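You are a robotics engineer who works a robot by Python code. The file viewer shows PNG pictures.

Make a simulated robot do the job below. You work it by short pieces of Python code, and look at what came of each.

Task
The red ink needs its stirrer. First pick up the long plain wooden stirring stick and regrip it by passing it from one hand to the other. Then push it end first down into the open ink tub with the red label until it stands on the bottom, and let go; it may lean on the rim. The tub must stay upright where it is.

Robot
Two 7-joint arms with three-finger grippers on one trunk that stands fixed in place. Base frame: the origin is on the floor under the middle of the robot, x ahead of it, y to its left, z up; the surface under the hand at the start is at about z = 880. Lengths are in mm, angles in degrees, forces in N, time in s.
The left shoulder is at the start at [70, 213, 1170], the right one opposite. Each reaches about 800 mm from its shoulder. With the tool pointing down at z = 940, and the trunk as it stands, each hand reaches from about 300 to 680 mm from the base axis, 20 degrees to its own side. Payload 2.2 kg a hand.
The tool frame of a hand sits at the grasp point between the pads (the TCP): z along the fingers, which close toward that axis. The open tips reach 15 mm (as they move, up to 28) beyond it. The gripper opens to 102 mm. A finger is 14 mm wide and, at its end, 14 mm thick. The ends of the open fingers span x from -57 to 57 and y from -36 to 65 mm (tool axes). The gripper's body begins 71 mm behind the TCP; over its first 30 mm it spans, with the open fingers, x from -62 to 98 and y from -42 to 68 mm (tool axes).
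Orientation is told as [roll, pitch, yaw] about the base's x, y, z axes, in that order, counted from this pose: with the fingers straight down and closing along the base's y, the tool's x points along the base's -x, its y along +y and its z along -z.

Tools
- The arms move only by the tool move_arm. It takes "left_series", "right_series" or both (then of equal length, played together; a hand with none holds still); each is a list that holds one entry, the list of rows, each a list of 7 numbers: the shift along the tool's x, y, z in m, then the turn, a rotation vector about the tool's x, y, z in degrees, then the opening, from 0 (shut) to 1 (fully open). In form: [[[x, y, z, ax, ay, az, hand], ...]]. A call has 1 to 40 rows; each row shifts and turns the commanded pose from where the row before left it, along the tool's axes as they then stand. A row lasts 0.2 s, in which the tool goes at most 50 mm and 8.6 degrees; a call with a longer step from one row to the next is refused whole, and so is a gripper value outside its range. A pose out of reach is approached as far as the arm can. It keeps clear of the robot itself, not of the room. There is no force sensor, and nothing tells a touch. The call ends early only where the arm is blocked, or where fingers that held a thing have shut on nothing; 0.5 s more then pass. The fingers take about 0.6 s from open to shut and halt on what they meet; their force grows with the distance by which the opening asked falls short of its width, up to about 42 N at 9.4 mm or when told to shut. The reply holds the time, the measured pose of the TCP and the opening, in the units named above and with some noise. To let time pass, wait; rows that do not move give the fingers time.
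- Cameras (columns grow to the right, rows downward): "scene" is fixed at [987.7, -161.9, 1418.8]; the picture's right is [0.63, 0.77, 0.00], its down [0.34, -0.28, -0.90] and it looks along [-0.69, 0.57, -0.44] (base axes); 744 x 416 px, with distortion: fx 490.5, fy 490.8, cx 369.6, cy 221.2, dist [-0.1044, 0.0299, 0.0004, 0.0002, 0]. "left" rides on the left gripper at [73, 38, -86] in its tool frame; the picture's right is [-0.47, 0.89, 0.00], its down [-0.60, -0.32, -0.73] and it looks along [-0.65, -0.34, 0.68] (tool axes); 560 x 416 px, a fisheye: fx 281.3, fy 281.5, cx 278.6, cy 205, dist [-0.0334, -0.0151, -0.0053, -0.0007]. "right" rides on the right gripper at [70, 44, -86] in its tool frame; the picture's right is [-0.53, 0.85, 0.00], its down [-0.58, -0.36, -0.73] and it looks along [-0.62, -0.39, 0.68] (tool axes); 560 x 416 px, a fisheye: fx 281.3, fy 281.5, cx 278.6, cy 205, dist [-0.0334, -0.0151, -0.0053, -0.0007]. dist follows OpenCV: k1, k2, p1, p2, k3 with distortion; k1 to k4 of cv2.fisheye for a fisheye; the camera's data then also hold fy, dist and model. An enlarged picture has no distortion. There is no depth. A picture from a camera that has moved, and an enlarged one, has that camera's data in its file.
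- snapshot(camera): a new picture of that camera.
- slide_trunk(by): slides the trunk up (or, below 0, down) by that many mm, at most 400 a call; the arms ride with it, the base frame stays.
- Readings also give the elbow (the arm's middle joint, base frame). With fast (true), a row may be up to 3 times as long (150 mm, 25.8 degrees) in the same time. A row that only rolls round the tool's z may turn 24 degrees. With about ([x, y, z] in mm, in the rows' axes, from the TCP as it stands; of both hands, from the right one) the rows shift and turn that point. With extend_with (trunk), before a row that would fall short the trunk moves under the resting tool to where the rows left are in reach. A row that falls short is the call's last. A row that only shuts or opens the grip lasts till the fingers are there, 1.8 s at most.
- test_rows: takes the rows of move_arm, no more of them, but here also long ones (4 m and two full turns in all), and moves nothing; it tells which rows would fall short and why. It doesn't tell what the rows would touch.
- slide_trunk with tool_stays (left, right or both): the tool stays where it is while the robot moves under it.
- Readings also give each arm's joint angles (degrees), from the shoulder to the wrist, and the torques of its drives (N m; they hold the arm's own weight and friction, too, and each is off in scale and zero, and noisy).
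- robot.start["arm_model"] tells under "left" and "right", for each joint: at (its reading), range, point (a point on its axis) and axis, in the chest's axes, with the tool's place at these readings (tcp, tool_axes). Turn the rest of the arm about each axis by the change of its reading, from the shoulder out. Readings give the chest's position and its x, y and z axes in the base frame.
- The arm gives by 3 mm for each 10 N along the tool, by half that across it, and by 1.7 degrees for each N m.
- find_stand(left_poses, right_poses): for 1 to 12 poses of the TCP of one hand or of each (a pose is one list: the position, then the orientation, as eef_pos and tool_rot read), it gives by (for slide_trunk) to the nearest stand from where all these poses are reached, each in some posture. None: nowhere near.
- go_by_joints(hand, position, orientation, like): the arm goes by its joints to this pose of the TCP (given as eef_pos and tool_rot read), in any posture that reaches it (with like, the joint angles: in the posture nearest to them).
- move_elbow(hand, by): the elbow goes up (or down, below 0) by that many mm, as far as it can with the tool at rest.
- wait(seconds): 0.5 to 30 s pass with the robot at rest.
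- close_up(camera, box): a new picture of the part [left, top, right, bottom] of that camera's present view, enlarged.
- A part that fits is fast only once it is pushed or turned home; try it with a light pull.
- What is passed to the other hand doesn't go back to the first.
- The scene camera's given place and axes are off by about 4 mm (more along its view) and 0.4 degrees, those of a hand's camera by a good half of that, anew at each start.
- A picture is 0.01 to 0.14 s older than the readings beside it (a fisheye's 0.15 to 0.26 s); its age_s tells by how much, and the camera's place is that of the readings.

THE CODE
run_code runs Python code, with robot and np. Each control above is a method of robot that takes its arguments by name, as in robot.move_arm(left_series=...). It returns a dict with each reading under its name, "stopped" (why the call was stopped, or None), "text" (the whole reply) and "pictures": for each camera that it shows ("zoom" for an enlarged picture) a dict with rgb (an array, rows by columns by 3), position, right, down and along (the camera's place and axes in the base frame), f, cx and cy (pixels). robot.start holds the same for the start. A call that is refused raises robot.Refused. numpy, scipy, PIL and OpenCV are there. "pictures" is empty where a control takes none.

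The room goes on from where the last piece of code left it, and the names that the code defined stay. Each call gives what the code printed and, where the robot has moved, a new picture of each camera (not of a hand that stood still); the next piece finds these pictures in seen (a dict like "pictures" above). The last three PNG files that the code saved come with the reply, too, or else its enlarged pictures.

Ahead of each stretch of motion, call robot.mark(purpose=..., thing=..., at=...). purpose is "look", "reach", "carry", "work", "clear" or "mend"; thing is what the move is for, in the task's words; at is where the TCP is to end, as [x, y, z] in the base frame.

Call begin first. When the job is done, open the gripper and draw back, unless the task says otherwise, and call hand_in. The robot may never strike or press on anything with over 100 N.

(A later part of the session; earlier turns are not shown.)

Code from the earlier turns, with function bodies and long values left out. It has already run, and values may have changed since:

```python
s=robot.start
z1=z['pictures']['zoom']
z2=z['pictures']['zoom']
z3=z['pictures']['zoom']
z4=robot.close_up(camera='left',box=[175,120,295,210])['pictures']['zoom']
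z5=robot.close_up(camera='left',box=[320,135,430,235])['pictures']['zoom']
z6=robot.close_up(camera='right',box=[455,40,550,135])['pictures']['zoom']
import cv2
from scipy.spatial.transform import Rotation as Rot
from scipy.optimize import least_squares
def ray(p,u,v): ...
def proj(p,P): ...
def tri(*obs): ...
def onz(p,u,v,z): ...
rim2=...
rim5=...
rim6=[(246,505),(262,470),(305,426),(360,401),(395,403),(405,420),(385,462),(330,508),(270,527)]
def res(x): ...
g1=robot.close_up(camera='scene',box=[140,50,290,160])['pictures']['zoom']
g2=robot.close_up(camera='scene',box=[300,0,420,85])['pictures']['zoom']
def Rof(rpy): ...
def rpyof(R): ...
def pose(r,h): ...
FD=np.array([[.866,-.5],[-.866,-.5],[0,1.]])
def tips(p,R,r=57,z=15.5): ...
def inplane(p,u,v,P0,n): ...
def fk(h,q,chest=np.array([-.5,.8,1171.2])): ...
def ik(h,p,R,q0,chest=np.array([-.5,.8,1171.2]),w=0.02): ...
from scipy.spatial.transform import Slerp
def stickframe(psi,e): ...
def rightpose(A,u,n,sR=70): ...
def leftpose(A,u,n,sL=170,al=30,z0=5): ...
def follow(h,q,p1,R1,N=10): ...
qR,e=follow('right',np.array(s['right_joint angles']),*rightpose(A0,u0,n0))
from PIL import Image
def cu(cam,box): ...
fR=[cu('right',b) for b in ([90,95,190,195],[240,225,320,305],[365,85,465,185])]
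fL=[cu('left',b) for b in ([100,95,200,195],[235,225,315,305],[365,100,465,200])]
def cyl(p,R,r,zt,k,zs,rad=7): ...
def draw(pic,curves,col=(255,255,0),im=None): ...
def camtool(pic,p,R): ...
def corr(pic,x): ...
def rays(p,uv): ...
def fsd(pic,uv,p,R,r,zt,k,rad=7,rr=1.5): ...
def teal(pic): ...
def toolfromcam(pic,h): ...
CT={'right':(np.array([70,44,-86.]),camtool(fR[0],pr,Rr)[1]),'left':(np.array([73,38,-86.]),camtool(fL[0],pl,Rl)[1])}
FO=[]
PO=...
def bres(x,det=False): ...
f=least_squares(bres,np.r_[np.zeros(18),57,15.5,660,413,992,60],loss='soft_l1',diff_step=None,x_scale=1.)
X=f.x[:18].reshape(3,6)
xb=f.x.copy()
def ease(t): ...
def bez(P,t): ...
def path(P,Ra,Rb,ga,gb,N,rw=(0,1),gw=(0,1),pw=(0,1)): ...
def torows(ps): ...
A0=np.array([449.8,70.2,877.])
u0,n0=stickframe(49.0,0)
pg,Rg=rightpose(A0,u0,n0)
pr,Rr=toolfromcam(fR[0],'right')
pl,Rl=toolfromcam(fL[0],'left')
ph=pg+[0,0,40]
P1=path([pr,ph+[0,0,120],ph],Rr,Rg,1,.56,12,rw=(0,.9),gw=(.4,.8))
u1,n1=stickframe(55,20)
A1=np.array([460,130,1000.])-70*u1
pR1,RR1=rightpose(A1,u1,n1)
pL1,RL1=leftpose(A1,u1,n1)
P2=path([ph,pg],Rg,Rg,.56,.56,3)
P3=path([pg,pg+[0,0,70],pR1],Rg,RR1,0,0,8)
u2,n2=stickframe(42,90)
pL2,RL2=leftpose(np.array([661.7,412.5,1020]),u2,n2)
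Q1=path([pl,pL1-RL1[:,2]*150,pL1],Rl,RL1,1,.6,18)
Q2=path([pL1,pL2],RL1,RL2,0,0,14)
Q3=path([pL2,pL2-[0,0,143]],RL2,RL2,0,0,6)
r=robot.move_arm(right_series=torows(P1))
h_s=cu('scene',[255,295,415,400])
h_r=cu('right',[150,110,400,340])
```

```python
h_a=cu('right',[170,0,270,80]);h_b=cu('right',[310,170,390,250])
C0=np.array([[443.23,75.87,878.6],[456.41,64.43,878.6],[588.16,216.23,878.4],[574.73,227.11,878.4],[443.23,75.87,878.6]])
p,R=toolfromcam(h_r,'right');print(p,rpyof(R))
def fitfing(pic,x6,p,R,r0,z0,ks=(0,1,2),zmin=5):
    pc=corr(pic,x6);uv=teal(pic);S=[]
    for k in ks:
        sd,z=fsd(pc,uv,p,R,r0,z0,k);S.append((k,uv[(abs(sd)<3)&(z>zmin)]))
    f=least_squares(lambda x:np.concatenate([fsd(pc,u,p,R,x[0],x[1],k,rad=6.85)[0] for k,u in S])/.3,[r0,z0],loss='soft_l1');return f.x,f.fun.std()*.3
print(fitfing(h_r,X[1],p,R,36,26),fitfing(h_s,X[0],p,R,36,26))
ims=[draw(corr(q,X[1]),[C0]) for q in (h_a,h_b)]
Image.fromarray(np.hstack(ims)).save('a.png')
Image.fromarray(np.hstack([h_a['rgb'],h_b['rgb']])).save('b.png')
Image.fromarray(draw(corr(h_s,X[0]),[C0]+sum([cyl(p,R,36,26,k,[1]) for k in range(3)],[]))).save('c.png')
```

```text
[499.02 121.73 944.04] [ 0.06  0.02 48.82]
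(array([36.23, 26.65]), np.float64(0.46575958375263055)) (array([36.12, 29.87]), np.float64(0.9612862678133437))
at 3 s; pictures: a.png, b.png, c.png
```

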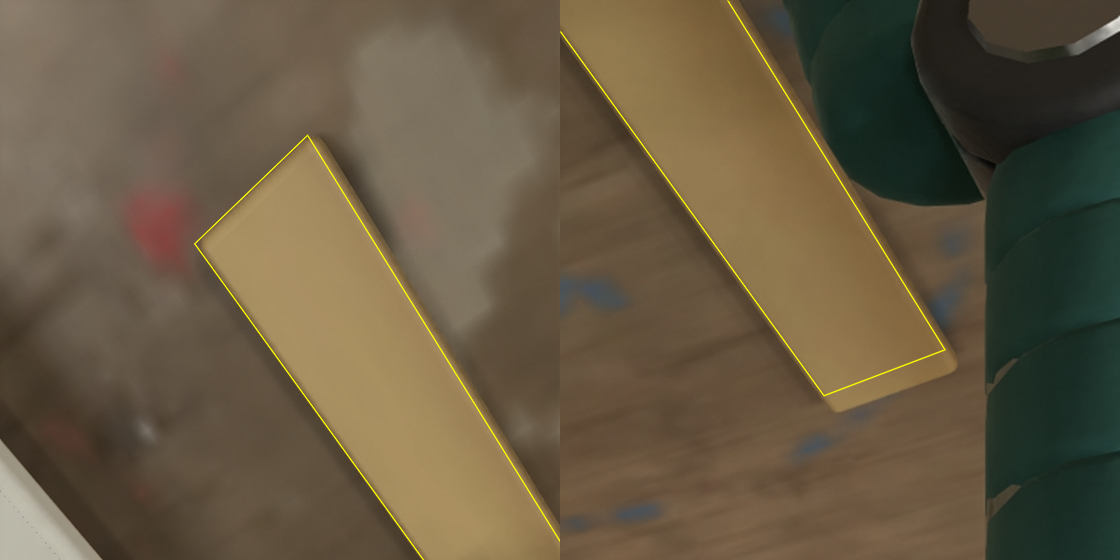

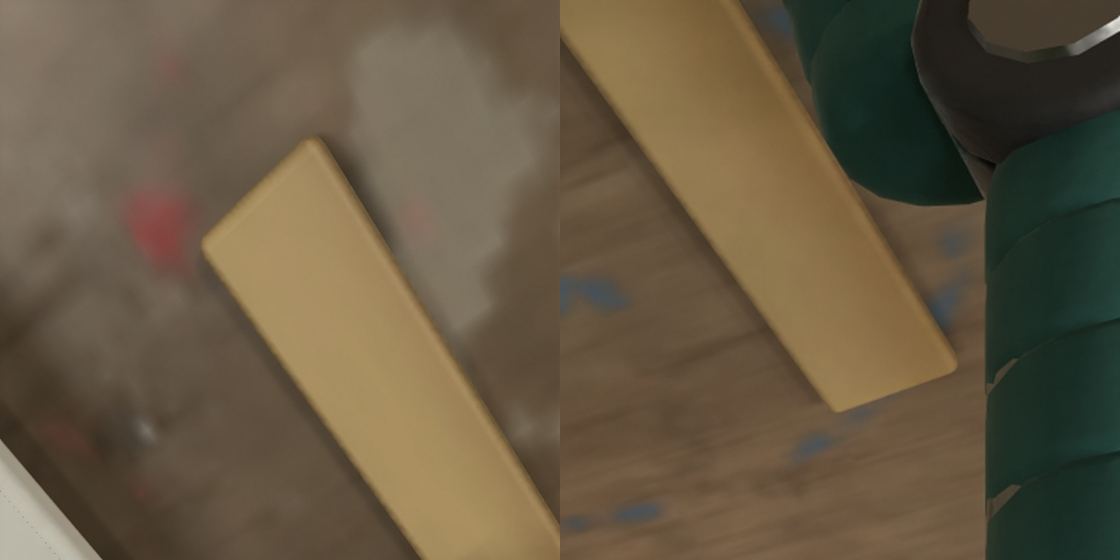

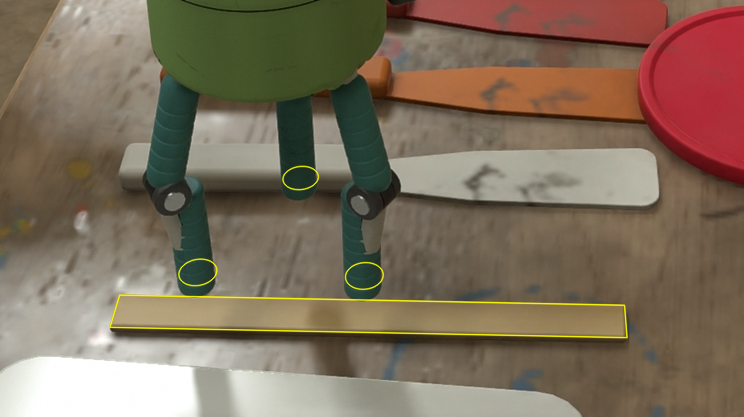

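```python
h_l=cu('left',[175,120,295,210])
pH,RH=toolfromcam(h_r,'right')
def moved(pic,p,y):
    D=Rot.from_rotvec(np.radians(y[3:])).as_matrix();q=dict(pic);q['position']=p+y[:3]+D@(pic['position']-p)
    for k in('right','down','along'): q[k]=D@pic[k]
    return q
FO2=[]
for ci,pic,z0 in ((1,h_r,26.6),(0,h_s,29.5)):
    for k in range(3):
        uv=teal(pic);sd,z=fsd(corr(pic,X[ci]),uv,pH,RH,36.2,z0,k);uv=uv[(abs(sd)<2.5)&(z>8)];FO2.append((ci,pic,uv[np.linspace(0,len(uv)-1,30).astype(int)],k))
print([np.linalg.norm(q['position']-h_r['position']) for q in (h_a,h_b)])
PO2=[list(o) for o in PO]
PO2[0].append((3,h_a,314,134));PO2[1].append((3,h_a,201,245));PO2[2].append((3,h_b,399,370));PO2[3].append((3,h_b,275,413));PO2[5].append((3,h_a,162,222))
def bres2(x,det=False):
    X=x[:18].reshape(3,6);Y=x[26:38].reshape(2,6)
    r=[X[0]/[4,4,6,.4,.4,.4],X[1]/[2.3,2.3,3,.25,.25,.25],X[2]/[2.3,2.3,3,.25,.25,.25],[(x[18]-58)/1,(x[19]-15.5)/.7,(x[25]-26.7)/.7],(Y/[1.2,1.2,1.2,.2,.2,.2]).ravel()]
    def cam(ci,p):
        if ci==0: return corr(p,X[0])
        if ci==3: return corr(p,X[1])
        return moved(corr(p,X[ci]),(pr,pl)[ci-1],Y[ci-1])
    for ci,pic,uv,p,R,k in FO:
        y=Y[0] if p[1]<200 else Y[1]
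        e=fsd(cam(ci,pic),uv,p+y[:3],Rot.from_rotvec(np.radians(y[3:])).as_matrix()@R,x[18],x[19],k,rad=6.85 if ci else 6.55)[0];r.append(e/(.6 if ci else 1.5))
    for ci,pic,uv,k in FO2:
        e=fsd(corr(pic,X[ci]),uv,pH,RH,x[24],x[25],k,rad=6.75 if ci else 6.55)[0];r.append(e/(.8 if ci else 1.2))
        if det: print(ci,k,e.mean().round(2),e.std().round(2))
    for ob in PO2:
        o2=[(cam(ci,p),u,v) for ci,p,u,v in ob];P,e=tri(*o2)
        if det: print(P,e)
        for o in o2:
            a,d=ray(*o);r.append(np.cross(P-a,d)/.4)
    for ci,p,rim in ((0,z2,rim2),(2,z5,rim5),(1,z6,rim6)):
        pc=cam(ci,p);e=np.array([np.hypot(*(onz(pc,u,v,x[22])[:2]-x[20:22]))-x[23] for u,v in rim]);r.append(e/1.5)
    return np.concatenate(r)
f=least_squares(bres2,np.r_[xb,36.2,26.7,np.zeros(12)],loss='soft_l1');X=f.x[:18].reshape(3,6);print(X,f.x[18:26],f.x[26:]);_=bres2(f.x,True)
```

```text
[np.float64(0.0), np.float64(0.0)]
[[-2.13 -1.42  3.93 -0.16 -0.25  0.2 ]
 [ 0.63  0.86  1.71 -0.05  0.14  0.01]
 [-0.1  -2.16 -3.09 -0.1   0.1   0.16]] [ 58.44  15.48 660.94 412.68 992.75  59.57  36.01  26.71] [-0.16  0.69  1.53  0.12 -0.06 -0.06  0.02  0.74  1.53  0.06 -0.01 -0.02]
1 0 -0.15 0.28
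1 1 -0.21 0.17
1 2 -0.35 0.45
0 0 -0.35 0.56
0 1 -0.24 0.33
0 2 -0.29 0.27
[442.99  77.31 881.77] [0.4, 0.4, 0.3, 0.2]
[456.08  65.98 881.82] [0.3, 0.2, 0.4, 0.1]
[574.21 227.92 881.45] [0.2, 0.3, 0.2, 0.3]
[587.56 217.01 881.49] [0.1, 0.1, 0.2, 0.2]
[360.58 102.4  878.8 ] [0.1, 0.1]
[455.8   61.26 879.73] [0.2, 0.0, 0.2]
[647.69 227.4  877.46] [0.3, 0.3]
[419.01 222.14 877.42] [0.1, 0.1]
[550.97  65.51 896.59] [0.4, 0.1, 0.2]
[653.87 181.27 878.31] [0.3, 0.3]
at 3 s; pictures: 028_zoom.png
```

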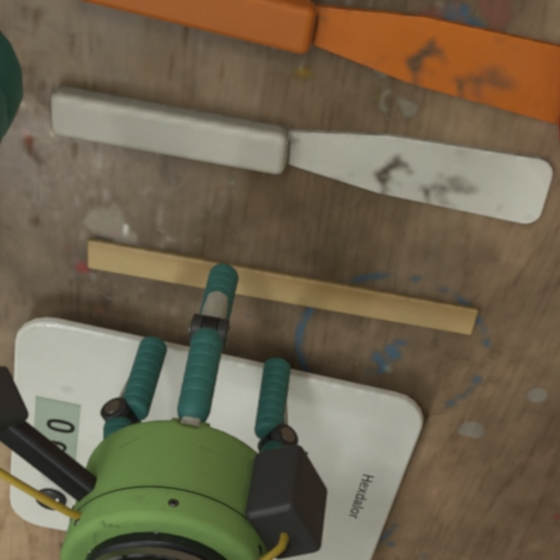

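```python
A0=np.array([449.5,71.6,880.3]);pg,Rg=rightpose(A0,u0,n0);pg[2]=906.8
rows=torows(path([pH,pg],RH,RH,.56,.56,4))
rows[0].append([0,0,0,0,0,0,0.])
r=robot.move_arm(right_series=rows);print(r['text'])
k_s=cu('scene',[255,320,415,410]);k_r=cu('right',[170,90,390,290])
```

```text
rows 4 max step 12.8 0.0
time: 5.2
left_eef_pos: [286.6, 380.3, 1288.8]
left_tool_rot: [0.0, -0.1, 0.1]
left_grip_width: 100.0
left_joint angles: [15.4, 132.2, 15.3, 96.2, 138.2, -111.8, 16.1]
left_joint torques: [3.65, 8.43, 4.59, -4.53, -0.09, 0.0, 0.0]
left_elbow: [42.3, 434.0, 1380.1]
right_eef_pos: [499.1, 120.6, 908.3]
right_tool_rot: [-0.1, 0.0, 48.7]
right_grip_width: 24.5
right_joint angles: [90.6, -13.6, -103.6, 51.8, -81.0, 79.6, -164.2]
right_joint torques: [17.31, 0.0, 5.58, 0.17, 0.07, -0.17, -0.06]
right_elbow: [358.0, -114.5, 1165.9]
right joints allow a turn about the tool's z of: [340.0, 0.0]
trunk travel left (down, up): [-708.0, 232.0]
chest position: [-0.8, 0.7, 1171.0]
chest axes: [[1.0, 0.0, 0.0002], [0.0, 1.0, 0.0001], [-0.0002, -0.0001, 1.0]]
at 5 s; pictures: scene, right, 030_zoom.png, 031_zoom.png
```

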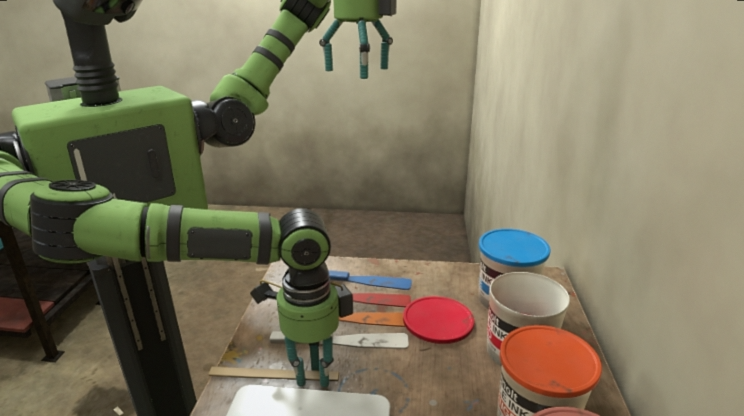

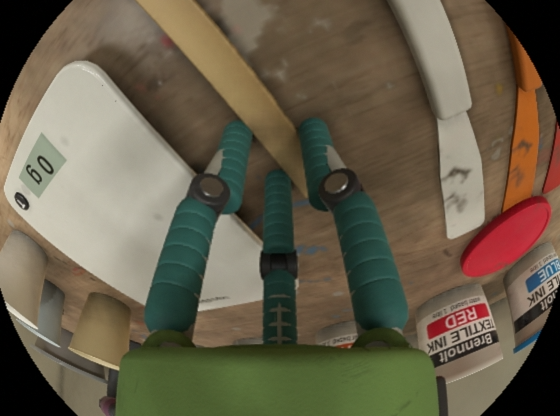

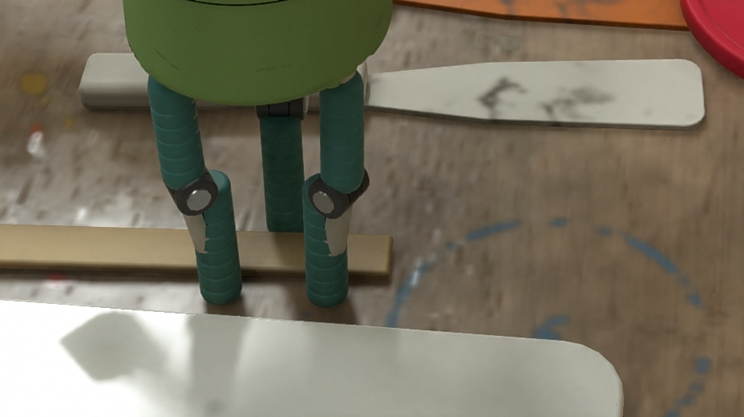

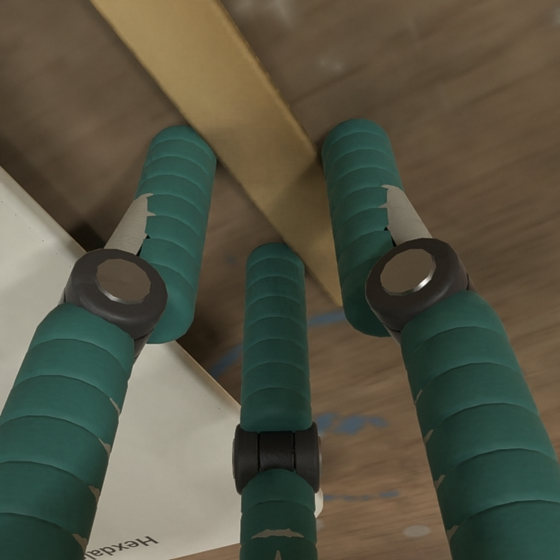

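```python
k1=cu('scene',[195,340,355,410]);k2=cu('scene',[285,358,345,394]);k3=cu('right',[215,100,345,220])
pK,RK=toolfromcam(k3,'right');print(pK,rpyof(RK));print(fitfing(k_r,X[1],pK,RK,20.5,28))
```

```text
[500.03 121.27 906.66] [-0.15  0.13 48.86]
(array([20.64, 28.01]), np.float64(0.6467455528807854))
at 5 s; pictures: 033_zoom.png, 034_zoom.png, 035_zoom.png
```

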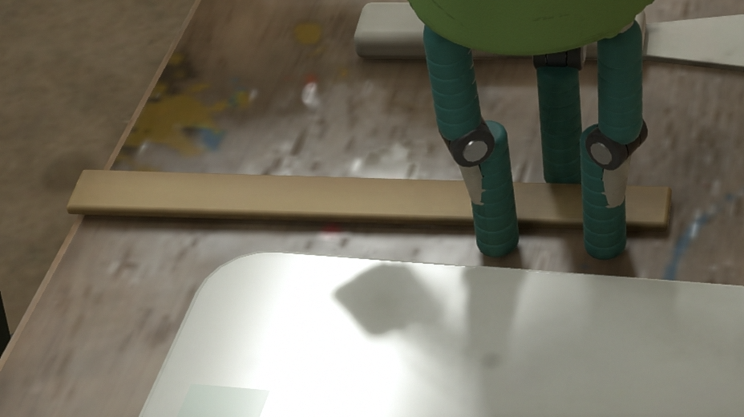

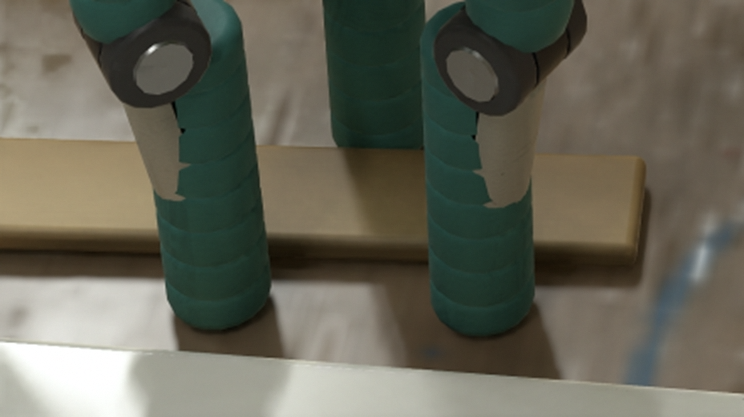

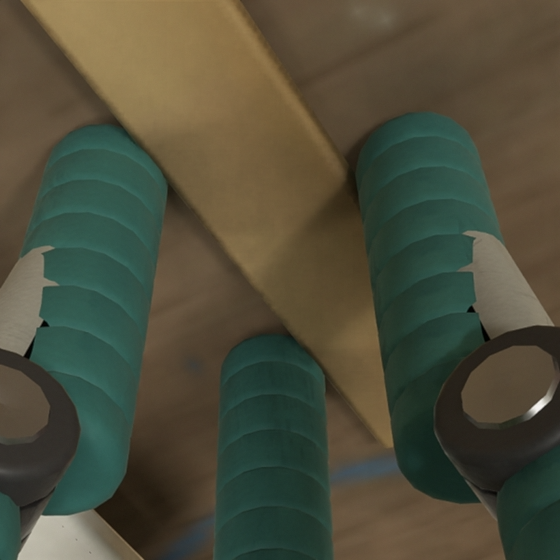

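```python
k4=cu('right',[110,0,290,130]);k5=cu('left',[130,120,250,210])
Image.fromarray(np.hstack([k4['rgb'],k5['rgb']])).save('a.png')
def box(c,Rs,L=200,W=17.6,T=4):
    out=[]
    for z in(-T/2,T/2): out.append(c+np.array([[-L/2,-W/2,z],[L/2,-W/2,z],[L/2,W/2,z],[-L/2,W/2,z],[-L/2,-W/2,z]])@Rs.T)
    return out
def linedist(pic,u,v,P,d):
    o,e=ray(pic,u,v);n=np.cross(e,d);return (P-o)@n/np.linalg.norm(n)
K1,K2,K3=corr(k1,X[0]),corr(k2,X[0]),corr(k3,X[1])
# edges in the stick frame (x toward A, z down): (y,z)
E=[(K1,90,170,8.5,-1.7),(K1,460,180,8.5,-1.7),(K2,20,139,8.5,-1.7),(K2,620,156,8.5,-1.7),(K1,75,214,-8.5,1.7),(K2,20,251,-8.5,1.7),(K2,620,264,-8.5,1.7),
(K3,22,0,-8.5,-1.7),(K3,228,258,-8.5,-1.7),(K3,375,437,-8.5,-1.7),(K3,241,0,8.5,1.7),(K3,347,163,8.5,1.7)]
def sres(x):
    c=pK+RK@x[:3];Rs=RK@Rot.from_rotvec(np.radians(x[3:])).as_matrix()
    r=[linedist(p,u,v,c+Rs@[0,y,z],Rs[:,0]) for p,u,v,y,z in E]
    r+=[linedist(K1,74,190,c+Rs@[100,0,-1.7],Rs[:,1]),linedist(K2,641,205,c+Rs@[-100,0,0],Rs[:,1]),x[3]/10]
    return r
f=least_squares(sres,[60,5,25,0,0,0]);print(f.x,f.fun);sk=f.x
```

```text
[62.93  5.54 25.67  0.04  0.4   0.07] [-0.03 -0.2   0.1   0.09 -0.08  0.37 -0.2   0.08  0.24 -0.04 -0.21 -0.08
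  0.01 -0.01  0.  ]
at 5 s; pictures: a.png
```

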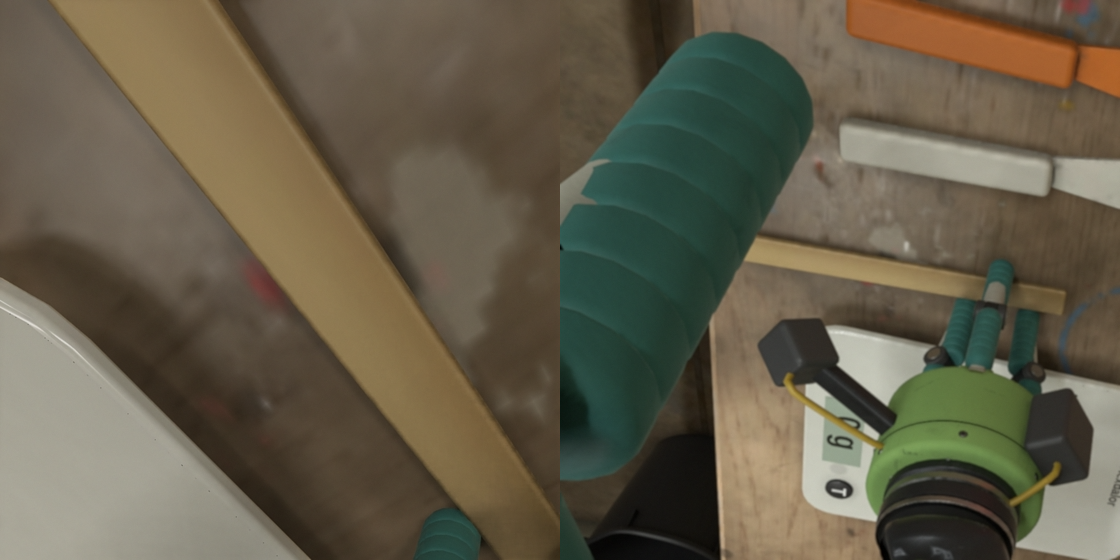

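```python
robot.mark(purpose='carry',thing='wooden stirring stick',at=[470,100,1010])
r=robot.move_arm(right_series=torows(path([pK,pK+[0,0,35]],RK,RK,0,0,3)));print(r['text'])
k1=cu('scene',[195,320,355,390]);k3=cu('right',[215,100,345,220])
```

```text
rows 3 max step 16.9 0.0
time: 6.3
left_eef_pos: [287.0, 380.4, 1288.8]
left_tool_rot: [0.0, -0.1, 0.1]
left_grip_width: 100.0
left_joint angles: [15.4, 132.3, 15.3, 96.2, 138.2, -111.8, 16.1]
left_joint torques: [3.64, 8.79, 4.77, -4.19, -0.02, 0.0, -0.01]
left_elbow: [42.3, 434.0, 1380.1]
right_eef_pos: [500.2, 121.0, 941.3]
right_tool_rot: [-0.1, 0.0, 48.7]
right_grip_width: 24.5
right_joint angles: [94.1, -12.9, -101.3, 53.2, -79.3, 82.6, -163.8]
right_joint torques: [18.89, 0.85, 6.41, -0.08, 0.06, -0.07, -0.04]
right_elbow: [357.8, -117.8, 1184.8]
right joints allow a turn about the tool's z of: [340.0, 0.0]
trunk travel left (down, up): [-708.0, 232.0]
chest position: [-0.4, 0.8, 1171.0]
chest axes: [[1.0, 0.0, -0.0001], [0.0, 1.0, 0.0], [0.0001, 0.0, 1.0]]
at 6 s; pictures: scene, right, 039_zoom.png, 040_zoom.png
```

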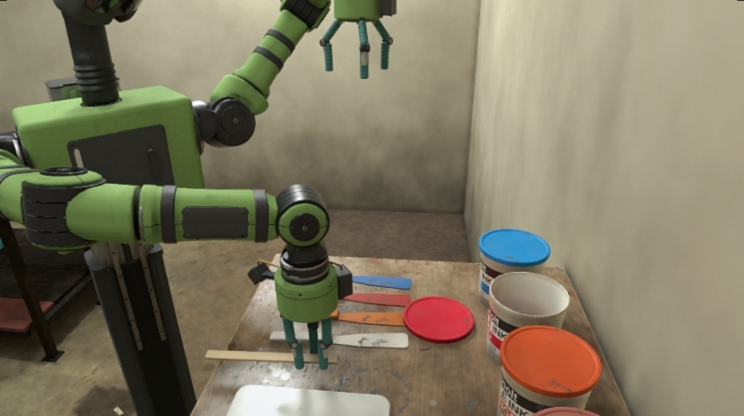

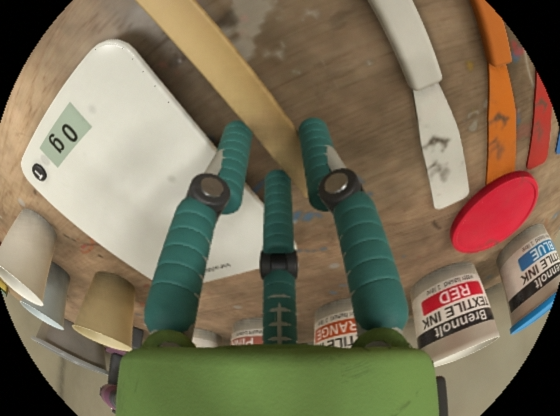

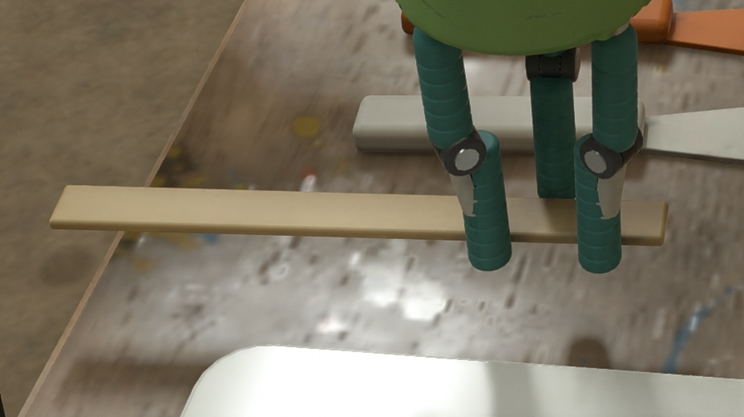

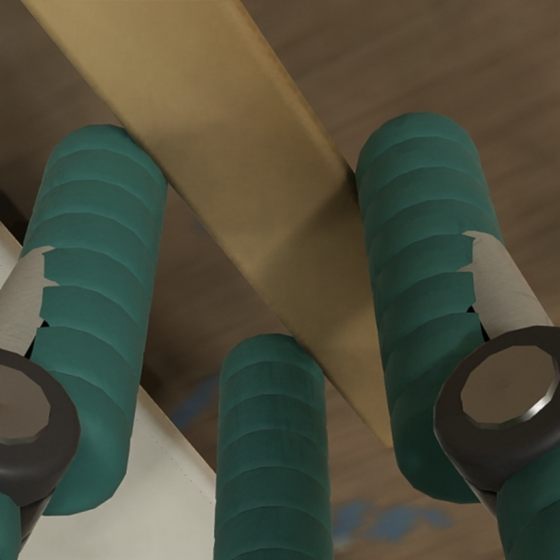

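```python
from scipy.spatial import cKDTree
pC,RC=toolfromcam(k3,'right')
def ease(t,a=.2):
    t=float(t);v=1/(1-a)
    return v*t*t/(2*a) if t<a else (1-v*(1-t)**2/(2*a) if t>1-a else v*(t-a/2))
def handpts(g,h):
    r=g*102/2+8.4;zt=28-55+np.sqrt(55**2-(r-23)**2);P=[]
    for d in FD:
        for t in np.linspace(0,1,8):
            P.append([*(r*d),zt-4-46*t,7.5]);P.append([*((r+6+(32-r-6)*t)*d),zt-50+(-75-zt+50)*t,10.5])
    for z in np.arange(-76,-150,-10):
        for a in np.radians(np.arange(0,360,15)): P.append([40*np.cos(a),40*np.sin(a),z,7])
    for z in np.arange(-78,-130,-8):
        for y in(-20,-10,0,10,20): P.append([-57,y,z,7])
    c=CT[h][0];P.append([c[0]*1.12,c[1]*1.12,-96,26]);P.append([c[0]*.8,c[1]*.8,-125,18]);P.append([0,0,-213,60])
    return np.array(P)
def clear(a,b,stick=False):
    A=handpts(.24 if a[2]<.24 else a[2],'right');B=handpts(max(b[2],.24),'left')
    if stick: A=np.array([[x,y,25.5,3] for x in np.arange(-35,163,4) for y in(-1,5.5,12)])
    PA=a[0]+A[:,:3]@a[1].T;PB=b[0]+B[:,:3]@b[1].T
    return (np.linalg.norm(PA[:,None]-PB[None],axis=2)-A[:,3:4]-B[:,3]).min()
def stickin(p,R,sk):
    Rs=R@Rot.from_rotvec(np.radians(sk[3:])).as_matrix();c=p+R@sk[:3];return c-100*Rs[:,0],Rs[:,0],Rs[:,2]
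AL=32;SL=166
u,n=stickframe(80,15);RR1=np.stack([u,np.cross(n,u),n],1);pR1=np.array([475,105,1030.])
pL1,RL1=leftpose(*stickin(pR1,RR1,sk),SL,AL);pLp=pL1-RL1[:,2]*50
N=23
PR=path([pC,pC+[0,0,60],pR1],RC,RR1,0,0,N);PL=path([pl,pLp-RL1[:,2]*130,pLp],Rl,RL1,1,.56,N,gw=(.6,.85))
print(np.array([clear(a,b) for a,b in zip(PR,PL)]));print(np.array([clear(a,b,True) for a,b in zip(PR,PL)]))
print(clear(PR[-1],(pL1,RL1,.56)),clear(PR[-1],(pL1,RL1,.56),True),pL1,rpyof(RL1))
print(follow('right',np.array(r['right_joint angles']),pR1,RR1),follow('left',np.array(s['left_joint angles']),pLp,RL1))
print(robot.test_rows(right_series=torows(PR),left_series=torows(PL))['text'])
```

```text
[239.85 237.17 229.28 216.56 199.66 179.85 161.08 144.24 129.43 116.75
 106.33  94.53  74.37  55.47  37.92  22.67  14.65  16.96  28.16  40.79
  48.89  47.84  47.3   47.27]
[438.23 435.7  428.2  416.   398.69 376.15 352.31 328.47 304.93 281.87
 259.38 237.48 211.85 185.98 160.19 133.09 107.02  81.97  58.18  37.47
  23.54  15.43  13.49  13.5 ]
24.665407168567427 6.822835472542263 [ 498.38  235.42 1043.81] [  -0.06  -16.6  -100.04]
(array([ 110.67,    3.73, -105.32,   80.59,  -64.85,   65.68,   -8.51]), np.float64(0.0)) (array([-46.41, 136.01,  44.93,  84.1 , 137.29, -78.8 , -76.72]), np.float64(0.0))
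rows 23 max step 6.0 8.1
rows 23 max step 23.5 5.5
every row is in reach
at 6 s; pictures: scene
```

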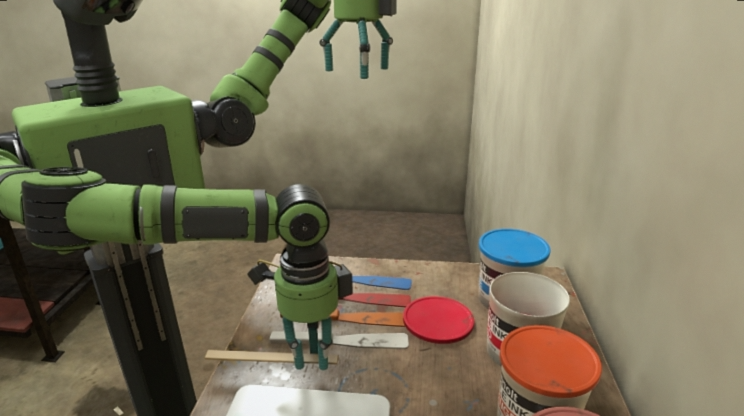

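```python
N=25
PR=path([pC,pC+[0,0,60],pR1],RC,RR1,0,0,N,rw=(0,22/25),pw=(0,18/25));PL=path([pl,pLp-RL1[:,2]*90+[0,20,0],pLp],Rl,RL1,1,.56,N,gw=(.6,.85),pw=(.3,1),rw=(.24,.94))
c1=np.array([clear(a,b) for a,b in zip(PR,PL)]);c2=np.array([clear(a,b,True) for a,b in zip(PR,PL)]);print(c1.min(),c2[-5:])
rr,ll=torows(PR),torows(PL);t=robot.test_rows(right_series=rr,left_series=ll)['text'];print(t)
assert c1.min()>35 and 'every row' in t
robot.mark(purpose='carry',thing='wooden stirring stick, to the other hand',at=pR1.tolist())
r=robot.move_arm(right_series=rr,left_series=ll);print(r['text'])
m1=cu('scene',[255,215,415,305]);m2=cu('left',[160,100,400,330]);m3=cu('right',[40,0,340,220])
```

```text
47.27296579409709 [44.4  30.04 20.09 15.   13.5 ]
rows 25 max step 7.6 8.5
rows 25 max step 32.2 7.2
every row is in reach
time: 11.8
left_eef_pos: [499.4, 249.4, 1092.3]
left_tool_rot: [0.0, -16.6, -100.3]
left_grip_width: 54.2
left_joint angles: [-47.1, 135.1, 46.6, 84.5, 136.0, -79.5, -76.0]
left_joint torques: [12.65, 5.1, 6.46, -3.64, 0.32, 0.24, 0.06]
left_elbow: [251.1, 410.1, 1313.5]
right_eef_pos: [475.3, 104.2, 1030.5]
right_tool_rot: [0.1, 15.6, -99.6]
right_grip_width: 24.5
right_joint angles: [111.3, 4.1, -106.0, 81.4, -64.1, 64.6, -8.9]
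right_joint torques: [17.45, 1.87, 7.62, -1.93, -0.02, -0.56, -0.1]
right_elbow: [354.1, -208.2, 1272.2]
left joints allow a turn about the tool's z of: [100.0, -260.0]
right joints allow a turn about the tool's z of: [210.0, -160.0]
trunk travel left (down, up): [-708.0, 232.0]
chest position: [-0.5, 0.8, 1171.5]
chest axes: [[1.0, 0.0, 0.0], [0.0, 1.0, 0.0], [0.0, 0.0, 1.0]]
at 12 s; pictures: scene, right, left, 046_zoom.png, 047_zoom.png, 048_zoom.png
```

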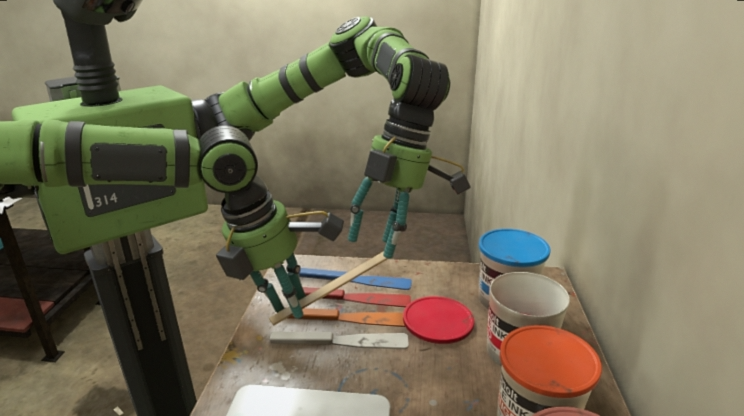

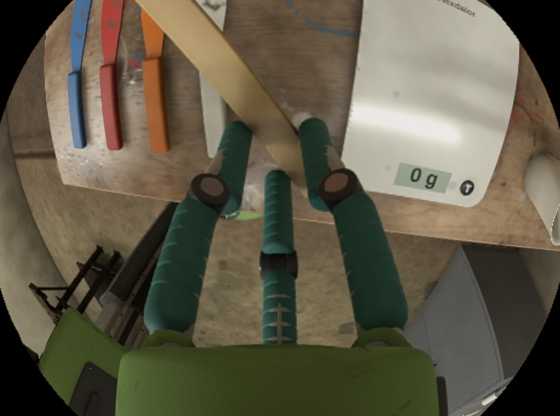

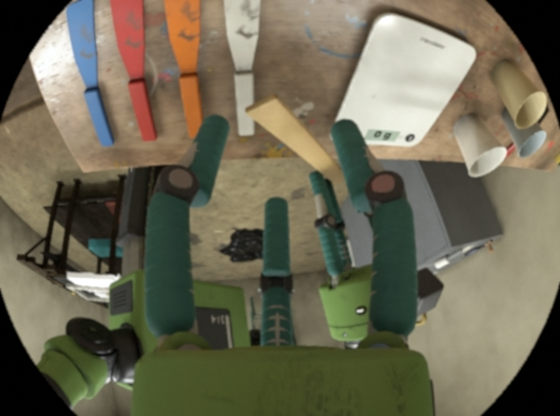

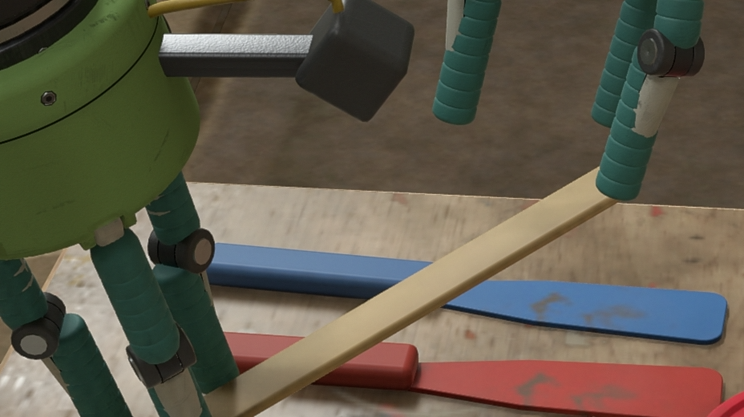

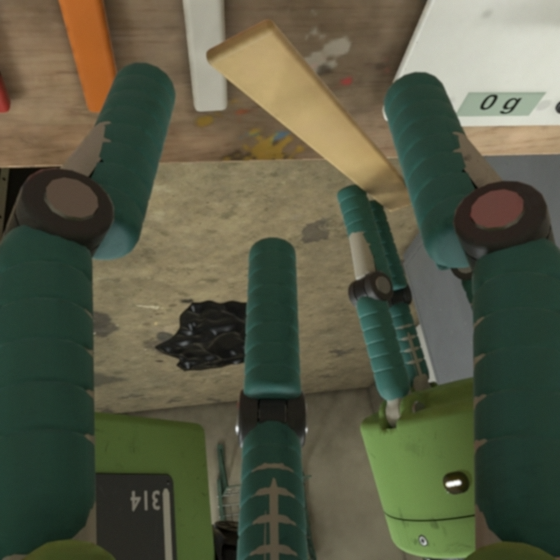

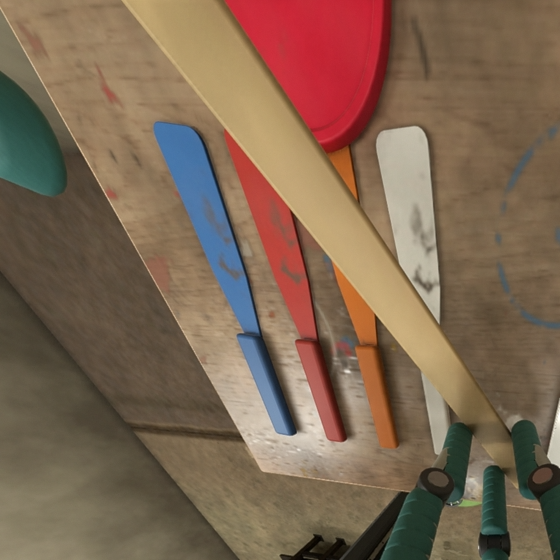

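```python
m4=cu('left',[235,85,350,200]);m5=cu('scene',[255,235,415,332]);m6=cu('right',[215,100,345,220])
pLm,RLm=toolfromcam(m4,'left');pRm,RRm=toolfromcam(m6,'right');print(pLm,rpyof(RLm),pRm,rpyof(RRm))
c=pRm+RRm@sk[:3];Rs=RRm@Rot.from_rotvec(np.radians(sk[3:])).as_matrix()
a=draw(corr(m4,X[2]),box(c,Rs))
b=draw(corr(m5,X[0]),box(c,Rs)+sum([cyl(pLm,RLm,35.5,26.7,k,[1])+cyl(pRm,RRm,20.6,28,k,[1]) for k in range(3)],[]))
Image.fromarray(np.hstack([a,m4['rgb'],m6['rgb']])).save('a.png');Image.fromarray(np.vstack([m5['rgb'],b])).save('b.png')
```

```text
[ 500.83  248.65 1091.92] [   0.05  -16.61 -100.19] [ 473.91  103.16 1029.89] [ -0.04  15.71 -99.58]
at 12 s; pictures: a.png, b.png
```

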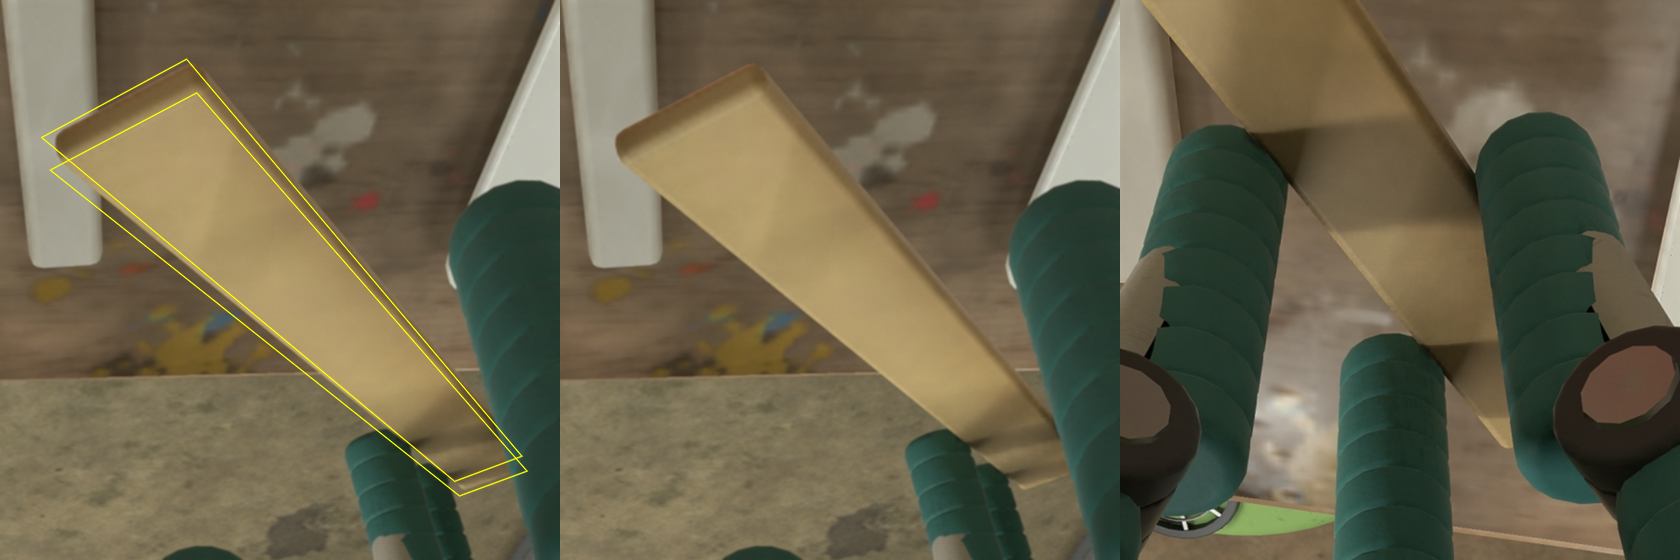

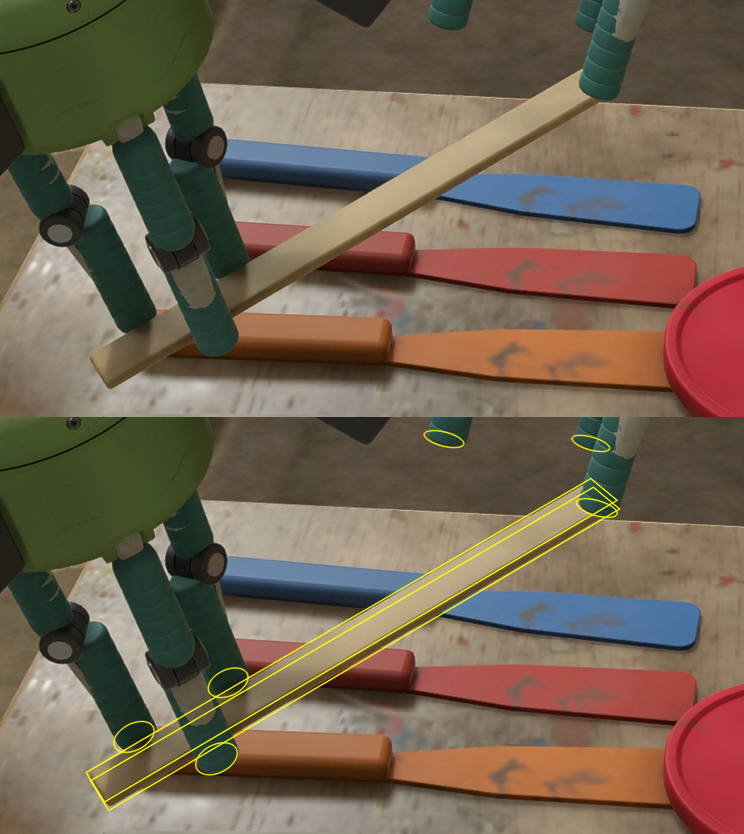

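```python
pL1,RL1=leftpose(*stickin(pRm,RRm,sk),SL,AL);pL1=pL1+.7*RL1[:,1];print(RLm.T@(pL1-pLm))
robot.mark(purpose='reach',thing='wooden stirring stick, free end',at=pL1.tolist())
rows=torows(path([pLm,pL1],RLm,RL1,.56,.44,4,gw=(.5,1)))
rows[0]+=[[0,0,0,0,0,0,g] for g in(.34,.28,.23,.18)]
r=robot.move_arm(left_series=rows);print(r['text'])
n1=cu('scene',[255,215,425,332]);n2=cu('left',[190,100,380,290]);n3=cu('right',[215,100,345,220])
```

```text
[-1.7  -1.15 49.12]
rows 4 max step 15.4 0.3
time: 14.4
left_eef_pos: [496.4, 233.0, 1045.4]
left_tool_rot: [-0.4, -15.9, -99.7]
left_grip_width: 23.5
left_joint angles: [-50.6, 135.4, 45.2, 89.7, 133.4, -72.1, -73.0]
left_joint torques: [12.46, 3.64, 6.58, -3.58, 0.23, 0.3, 0.02]
left_elbow: [260.1, 408.3, 1302.1]
right_eef_pos: [475.4, 104.2, 1030.5]
right_tool_rot: [0.1, 15.6, -99.6]
right_grip_width: 24.5
right_joint angles: [111.3, 4.1, -106.0, 81.4, -64.2, 64.5, -8.9]
right_joint torques: [17.3, 1.96, 7.83, -1.49, 0.17, -0.5, -0.1]
right_elbow: [354.1, -208.2, 1272.2]
left joints allow a turn about the tool's z of: [100.0, -250.0]
trunk travel left (down, up): [-708.0, 232.0]
chest position: [-0.5, 0.8, 1171.5]
chest axes: [[1.0, 0.0, 0.0], [0.0, 1.0, 0.0], [0.0, 0.0, 1.0]]
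at 14 s; pictures: scene, left, 054_zoom.png, 055_zoom.png, 056_zoom.png
```

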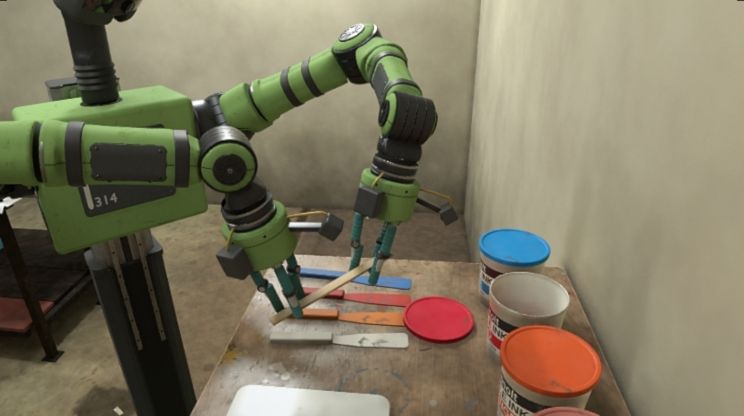

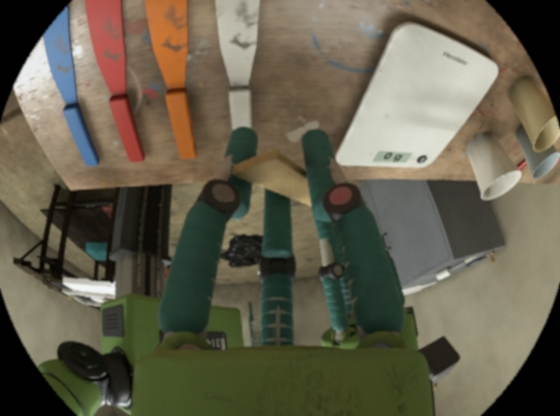

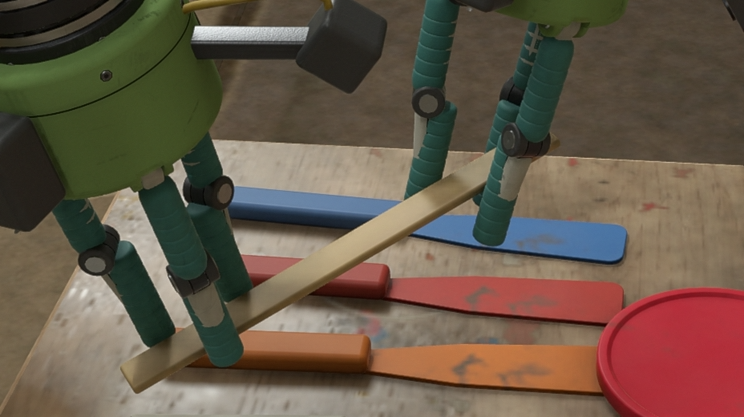

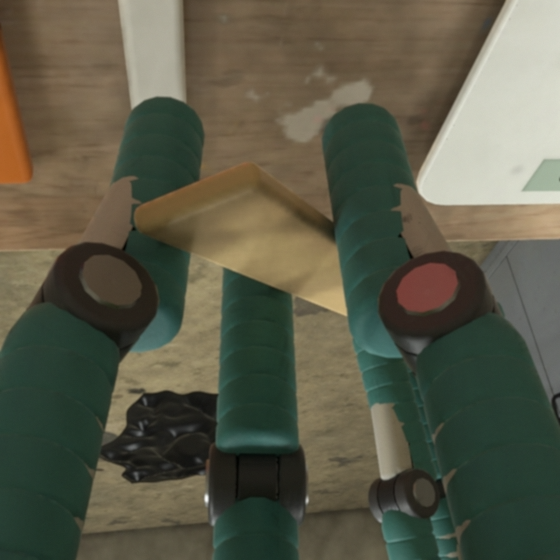

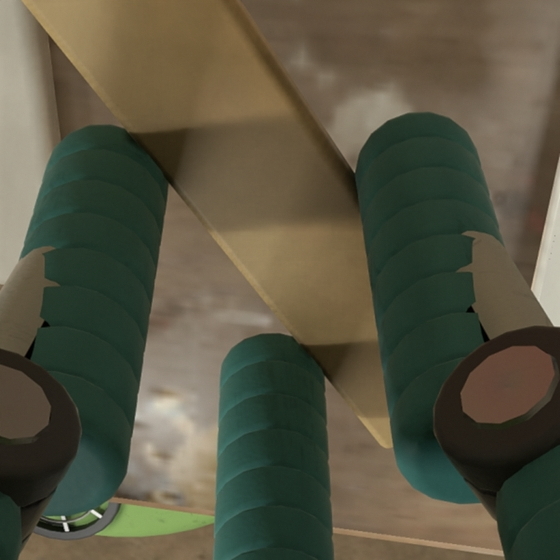

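```python
pRb=np.array([450,-10,1110.])
robot.mark(purpose='clear',thing='wooden stirring stick',at=pRb.tolist())
rows=torows(path([pRm,pRm-RRm[:,2]*55,pRb],RRm,RRm,.6,.6,6))
rows[0]=[[0,0,0,0,0,0,.6]]+rows[0]
r=robot.move_arm(right_series=rows);print(r['text'])
o1=cu('scene',[255,230,425,332]);o2=cu('left',[190,100,380,290])
```

```text
rows 6 max step 37.0 0.0
time: 16.8
left_eef_pos: [496.6, 233.0, 1045.1]
left_tool_rot: [-0.4, -15.9, -99.7]
left_grip_width: 23.5
left_joint angles: [-50.6, 135.5, 45.2, 89.8, 133.4, -72.1, -72.9]
left_joint torques: [13.44, 4.49, 6.86, -3.16, 0.33, 0.18, -0.01]
left_elbow: [260.1, 408.3, 1302.1]
right_eef_pos: [450.0, -9.5, 1112.0]
right_tool_rot: [0.0, 15.4, -99.8]
right_grip_width: 59.7
right_joint angles: [121.4, 25.0, -102.7, 97.7, -58.8, 72.9, -11.9]
right_joint torques: [16.69, 0.55, 7.69, -2.64, 0.1, -0.47, -0.11]
right_elbow: [316.3, -316.6, 1314.6]
right joints allow a turn about the tool's z of: [220.0, -170.0]
trunk travel left (down, up): [-708.0, 232.0]
chest position: [-0.4, 1.0, 1171.7]
chest axes: [[1.0, 0.0, -0.0001], [0.0, 1.0, -0.0002], [0.0001, 0.0002, 1.0]]
at 17 s; pictures: scene, right, 059_zoom.png, 060_zoom.png
```

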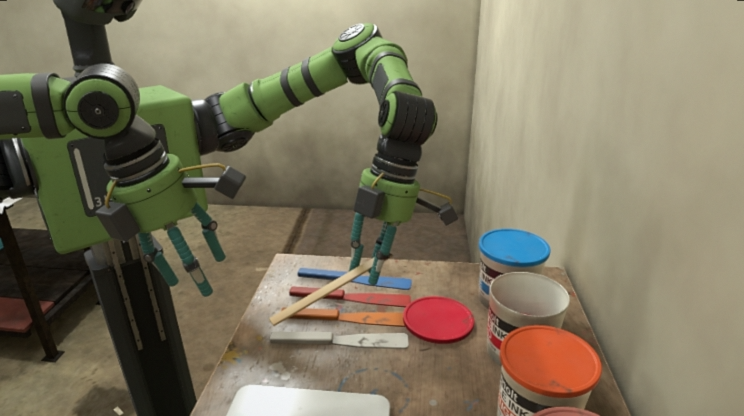

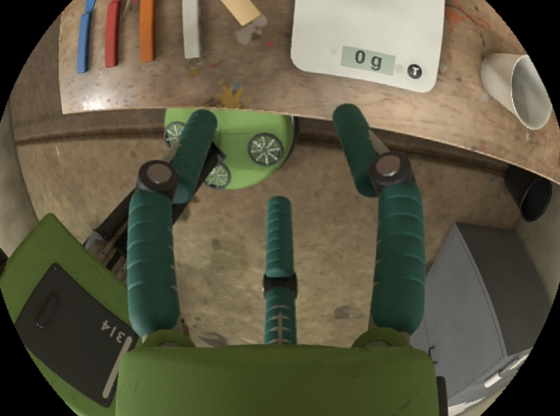

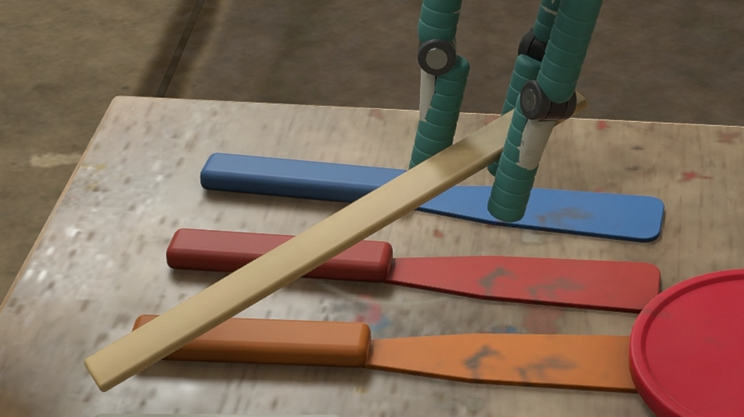

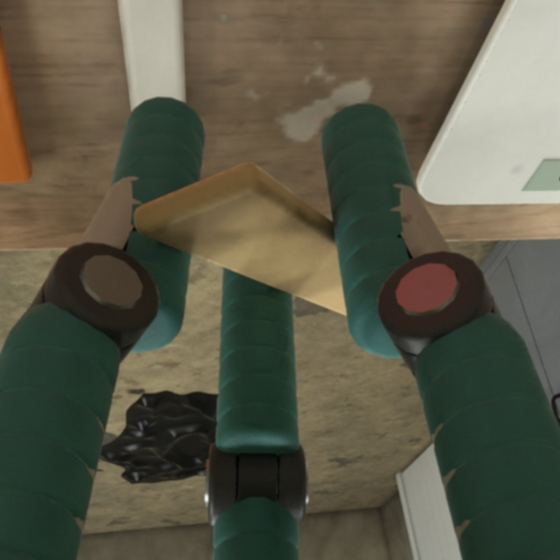

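```python
pLo,RLo=toolfromcam(o2,'left');pLn,RLn=toolfromcam(n2,'left');print(pLo,pLn,rpyof(RLo))
tipW,uW,nW=stickin(pRm,RRm,sk)
tipT=RLo.T@(tipW-pLo);uT=RLo.T@uW;nT=RLo.T@nW;print(tipT,uT,nT,tipT+166*uT)
print(proj(corr(o1,X[0]),[tipW,tipW+200*uW]),proj(corr(o2,X[2]),[tipW+200*uW]))
TUB=np.array([660.9,412.7]);S0=corr(s['pictures']['scene'],X[0])
w1,w2=onz(S0,464,213,0),onz(S0,475,261,0);d=(w2-w1)[:2];d/=np.linalg.norm(d);nw=np.array([-d[1],d[0]]);print('wall',w1,w2,nw,(w1[:2]-TUB)@nw)
e1,e2=onz(corr(z2,X[0]),404,97,878.5),onz(corr(z2,X[0]),555,415,878.5);d=(e2-e1)[:2];d/=np.linalg.norm(d);ne=np.array([-d[1],d[0]]);print('edge',ne,(e1[:2]-TUB)@ne,(w1[:2]-TUB)@ne,(w2[:2]-TUB)@ne)
def holdpose(tip,psi,el):
    u,n=stickframe(psi,el);R=np.stack([u,np.cross(n,u),n],1)@np.stack([uT,np.cross(nT,uT),nT],1).T
    return tip-R@tipT,R
PSI,EL=45,85
ui,ni=stickframe(PSI,EL);foot=np.array([*(TUB+5*ne),880.]);tipO=foot+ui*138
pL2,RL2=holdpose(tipO,PSI,EL);pL3,_=holdpose(foot,PSI,EL);print(pL2,pL3,rpyof(RL2))
Q2=path([pLo,(pLo+pL2)/2+[-20,-20,85],pL2],RLo,RL2,.18,.18,13)
print(np.array([[*(p+R@tipT),np.linalg.norm((p+R@tipT)[:2]-TUB)] for p,R,_ in Q2]))
Q3=path([pL2,pL3],RL2,RL2,.18,.18,7)
print(robot.test_rows(left_series=torows(Q2+Q3[1:]))['text'])
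```

```text
[ 497.04  232.11 1045.52] [ 496.84  232.   1045.82] [ -0.42 -15.87 -99.63]
[-139.5     4.87   92.72] [ 0.85 -0.   -0.53] [0.53 0.   0.85] [1.29 4.29 4.8 ]
[[ 90.02 376.  ]
 [573.09  92.84]] [[177.55 194.02]]
wall [-932.41 2216.86   -0.  ] [-474.42 1783.49    0.  ] [0.69 0.73] 215.34973731904586
edge [0.71 0.7 ] 137.58337956369988 128.6873690427222 151.4436822884994
[ 676.93  434.69 1184.68] [ 668.42  426.19 1047.21] [  -0.37   53.01 -135.05]
[[ 474.48   74.11  994.46  386.51]
 [ 476.06   78.42  996.73  381.98]
 [ 481.23   91.97 1002.94  367.63]
 [ 491.05  115.76 1011.2   342.08]
 [ 503.68  143.86 1017.88  311.43]
 [ 518.5   174.42 1022.54  277.59]
 [ 535.52  207.21 1025.43  240.71]
 [ 554.75  242.03 1026.78  200.99]
 [ 576.14  278.61 1026.78  158.63]
 [ 599.64  316.68 1025.59  113.89]
 [ 625.18  355.97 1023.37   67.04]
 [ 650.69  393.37 1020.45   21.86]
 [ 667.31  416.85 1018.25    7.64]
 [ 672.98  424.72 1017.46   17.04]]
rows 20 max step 32.3 7.4
every row is in reach
at 17 s; pictures: scene
```

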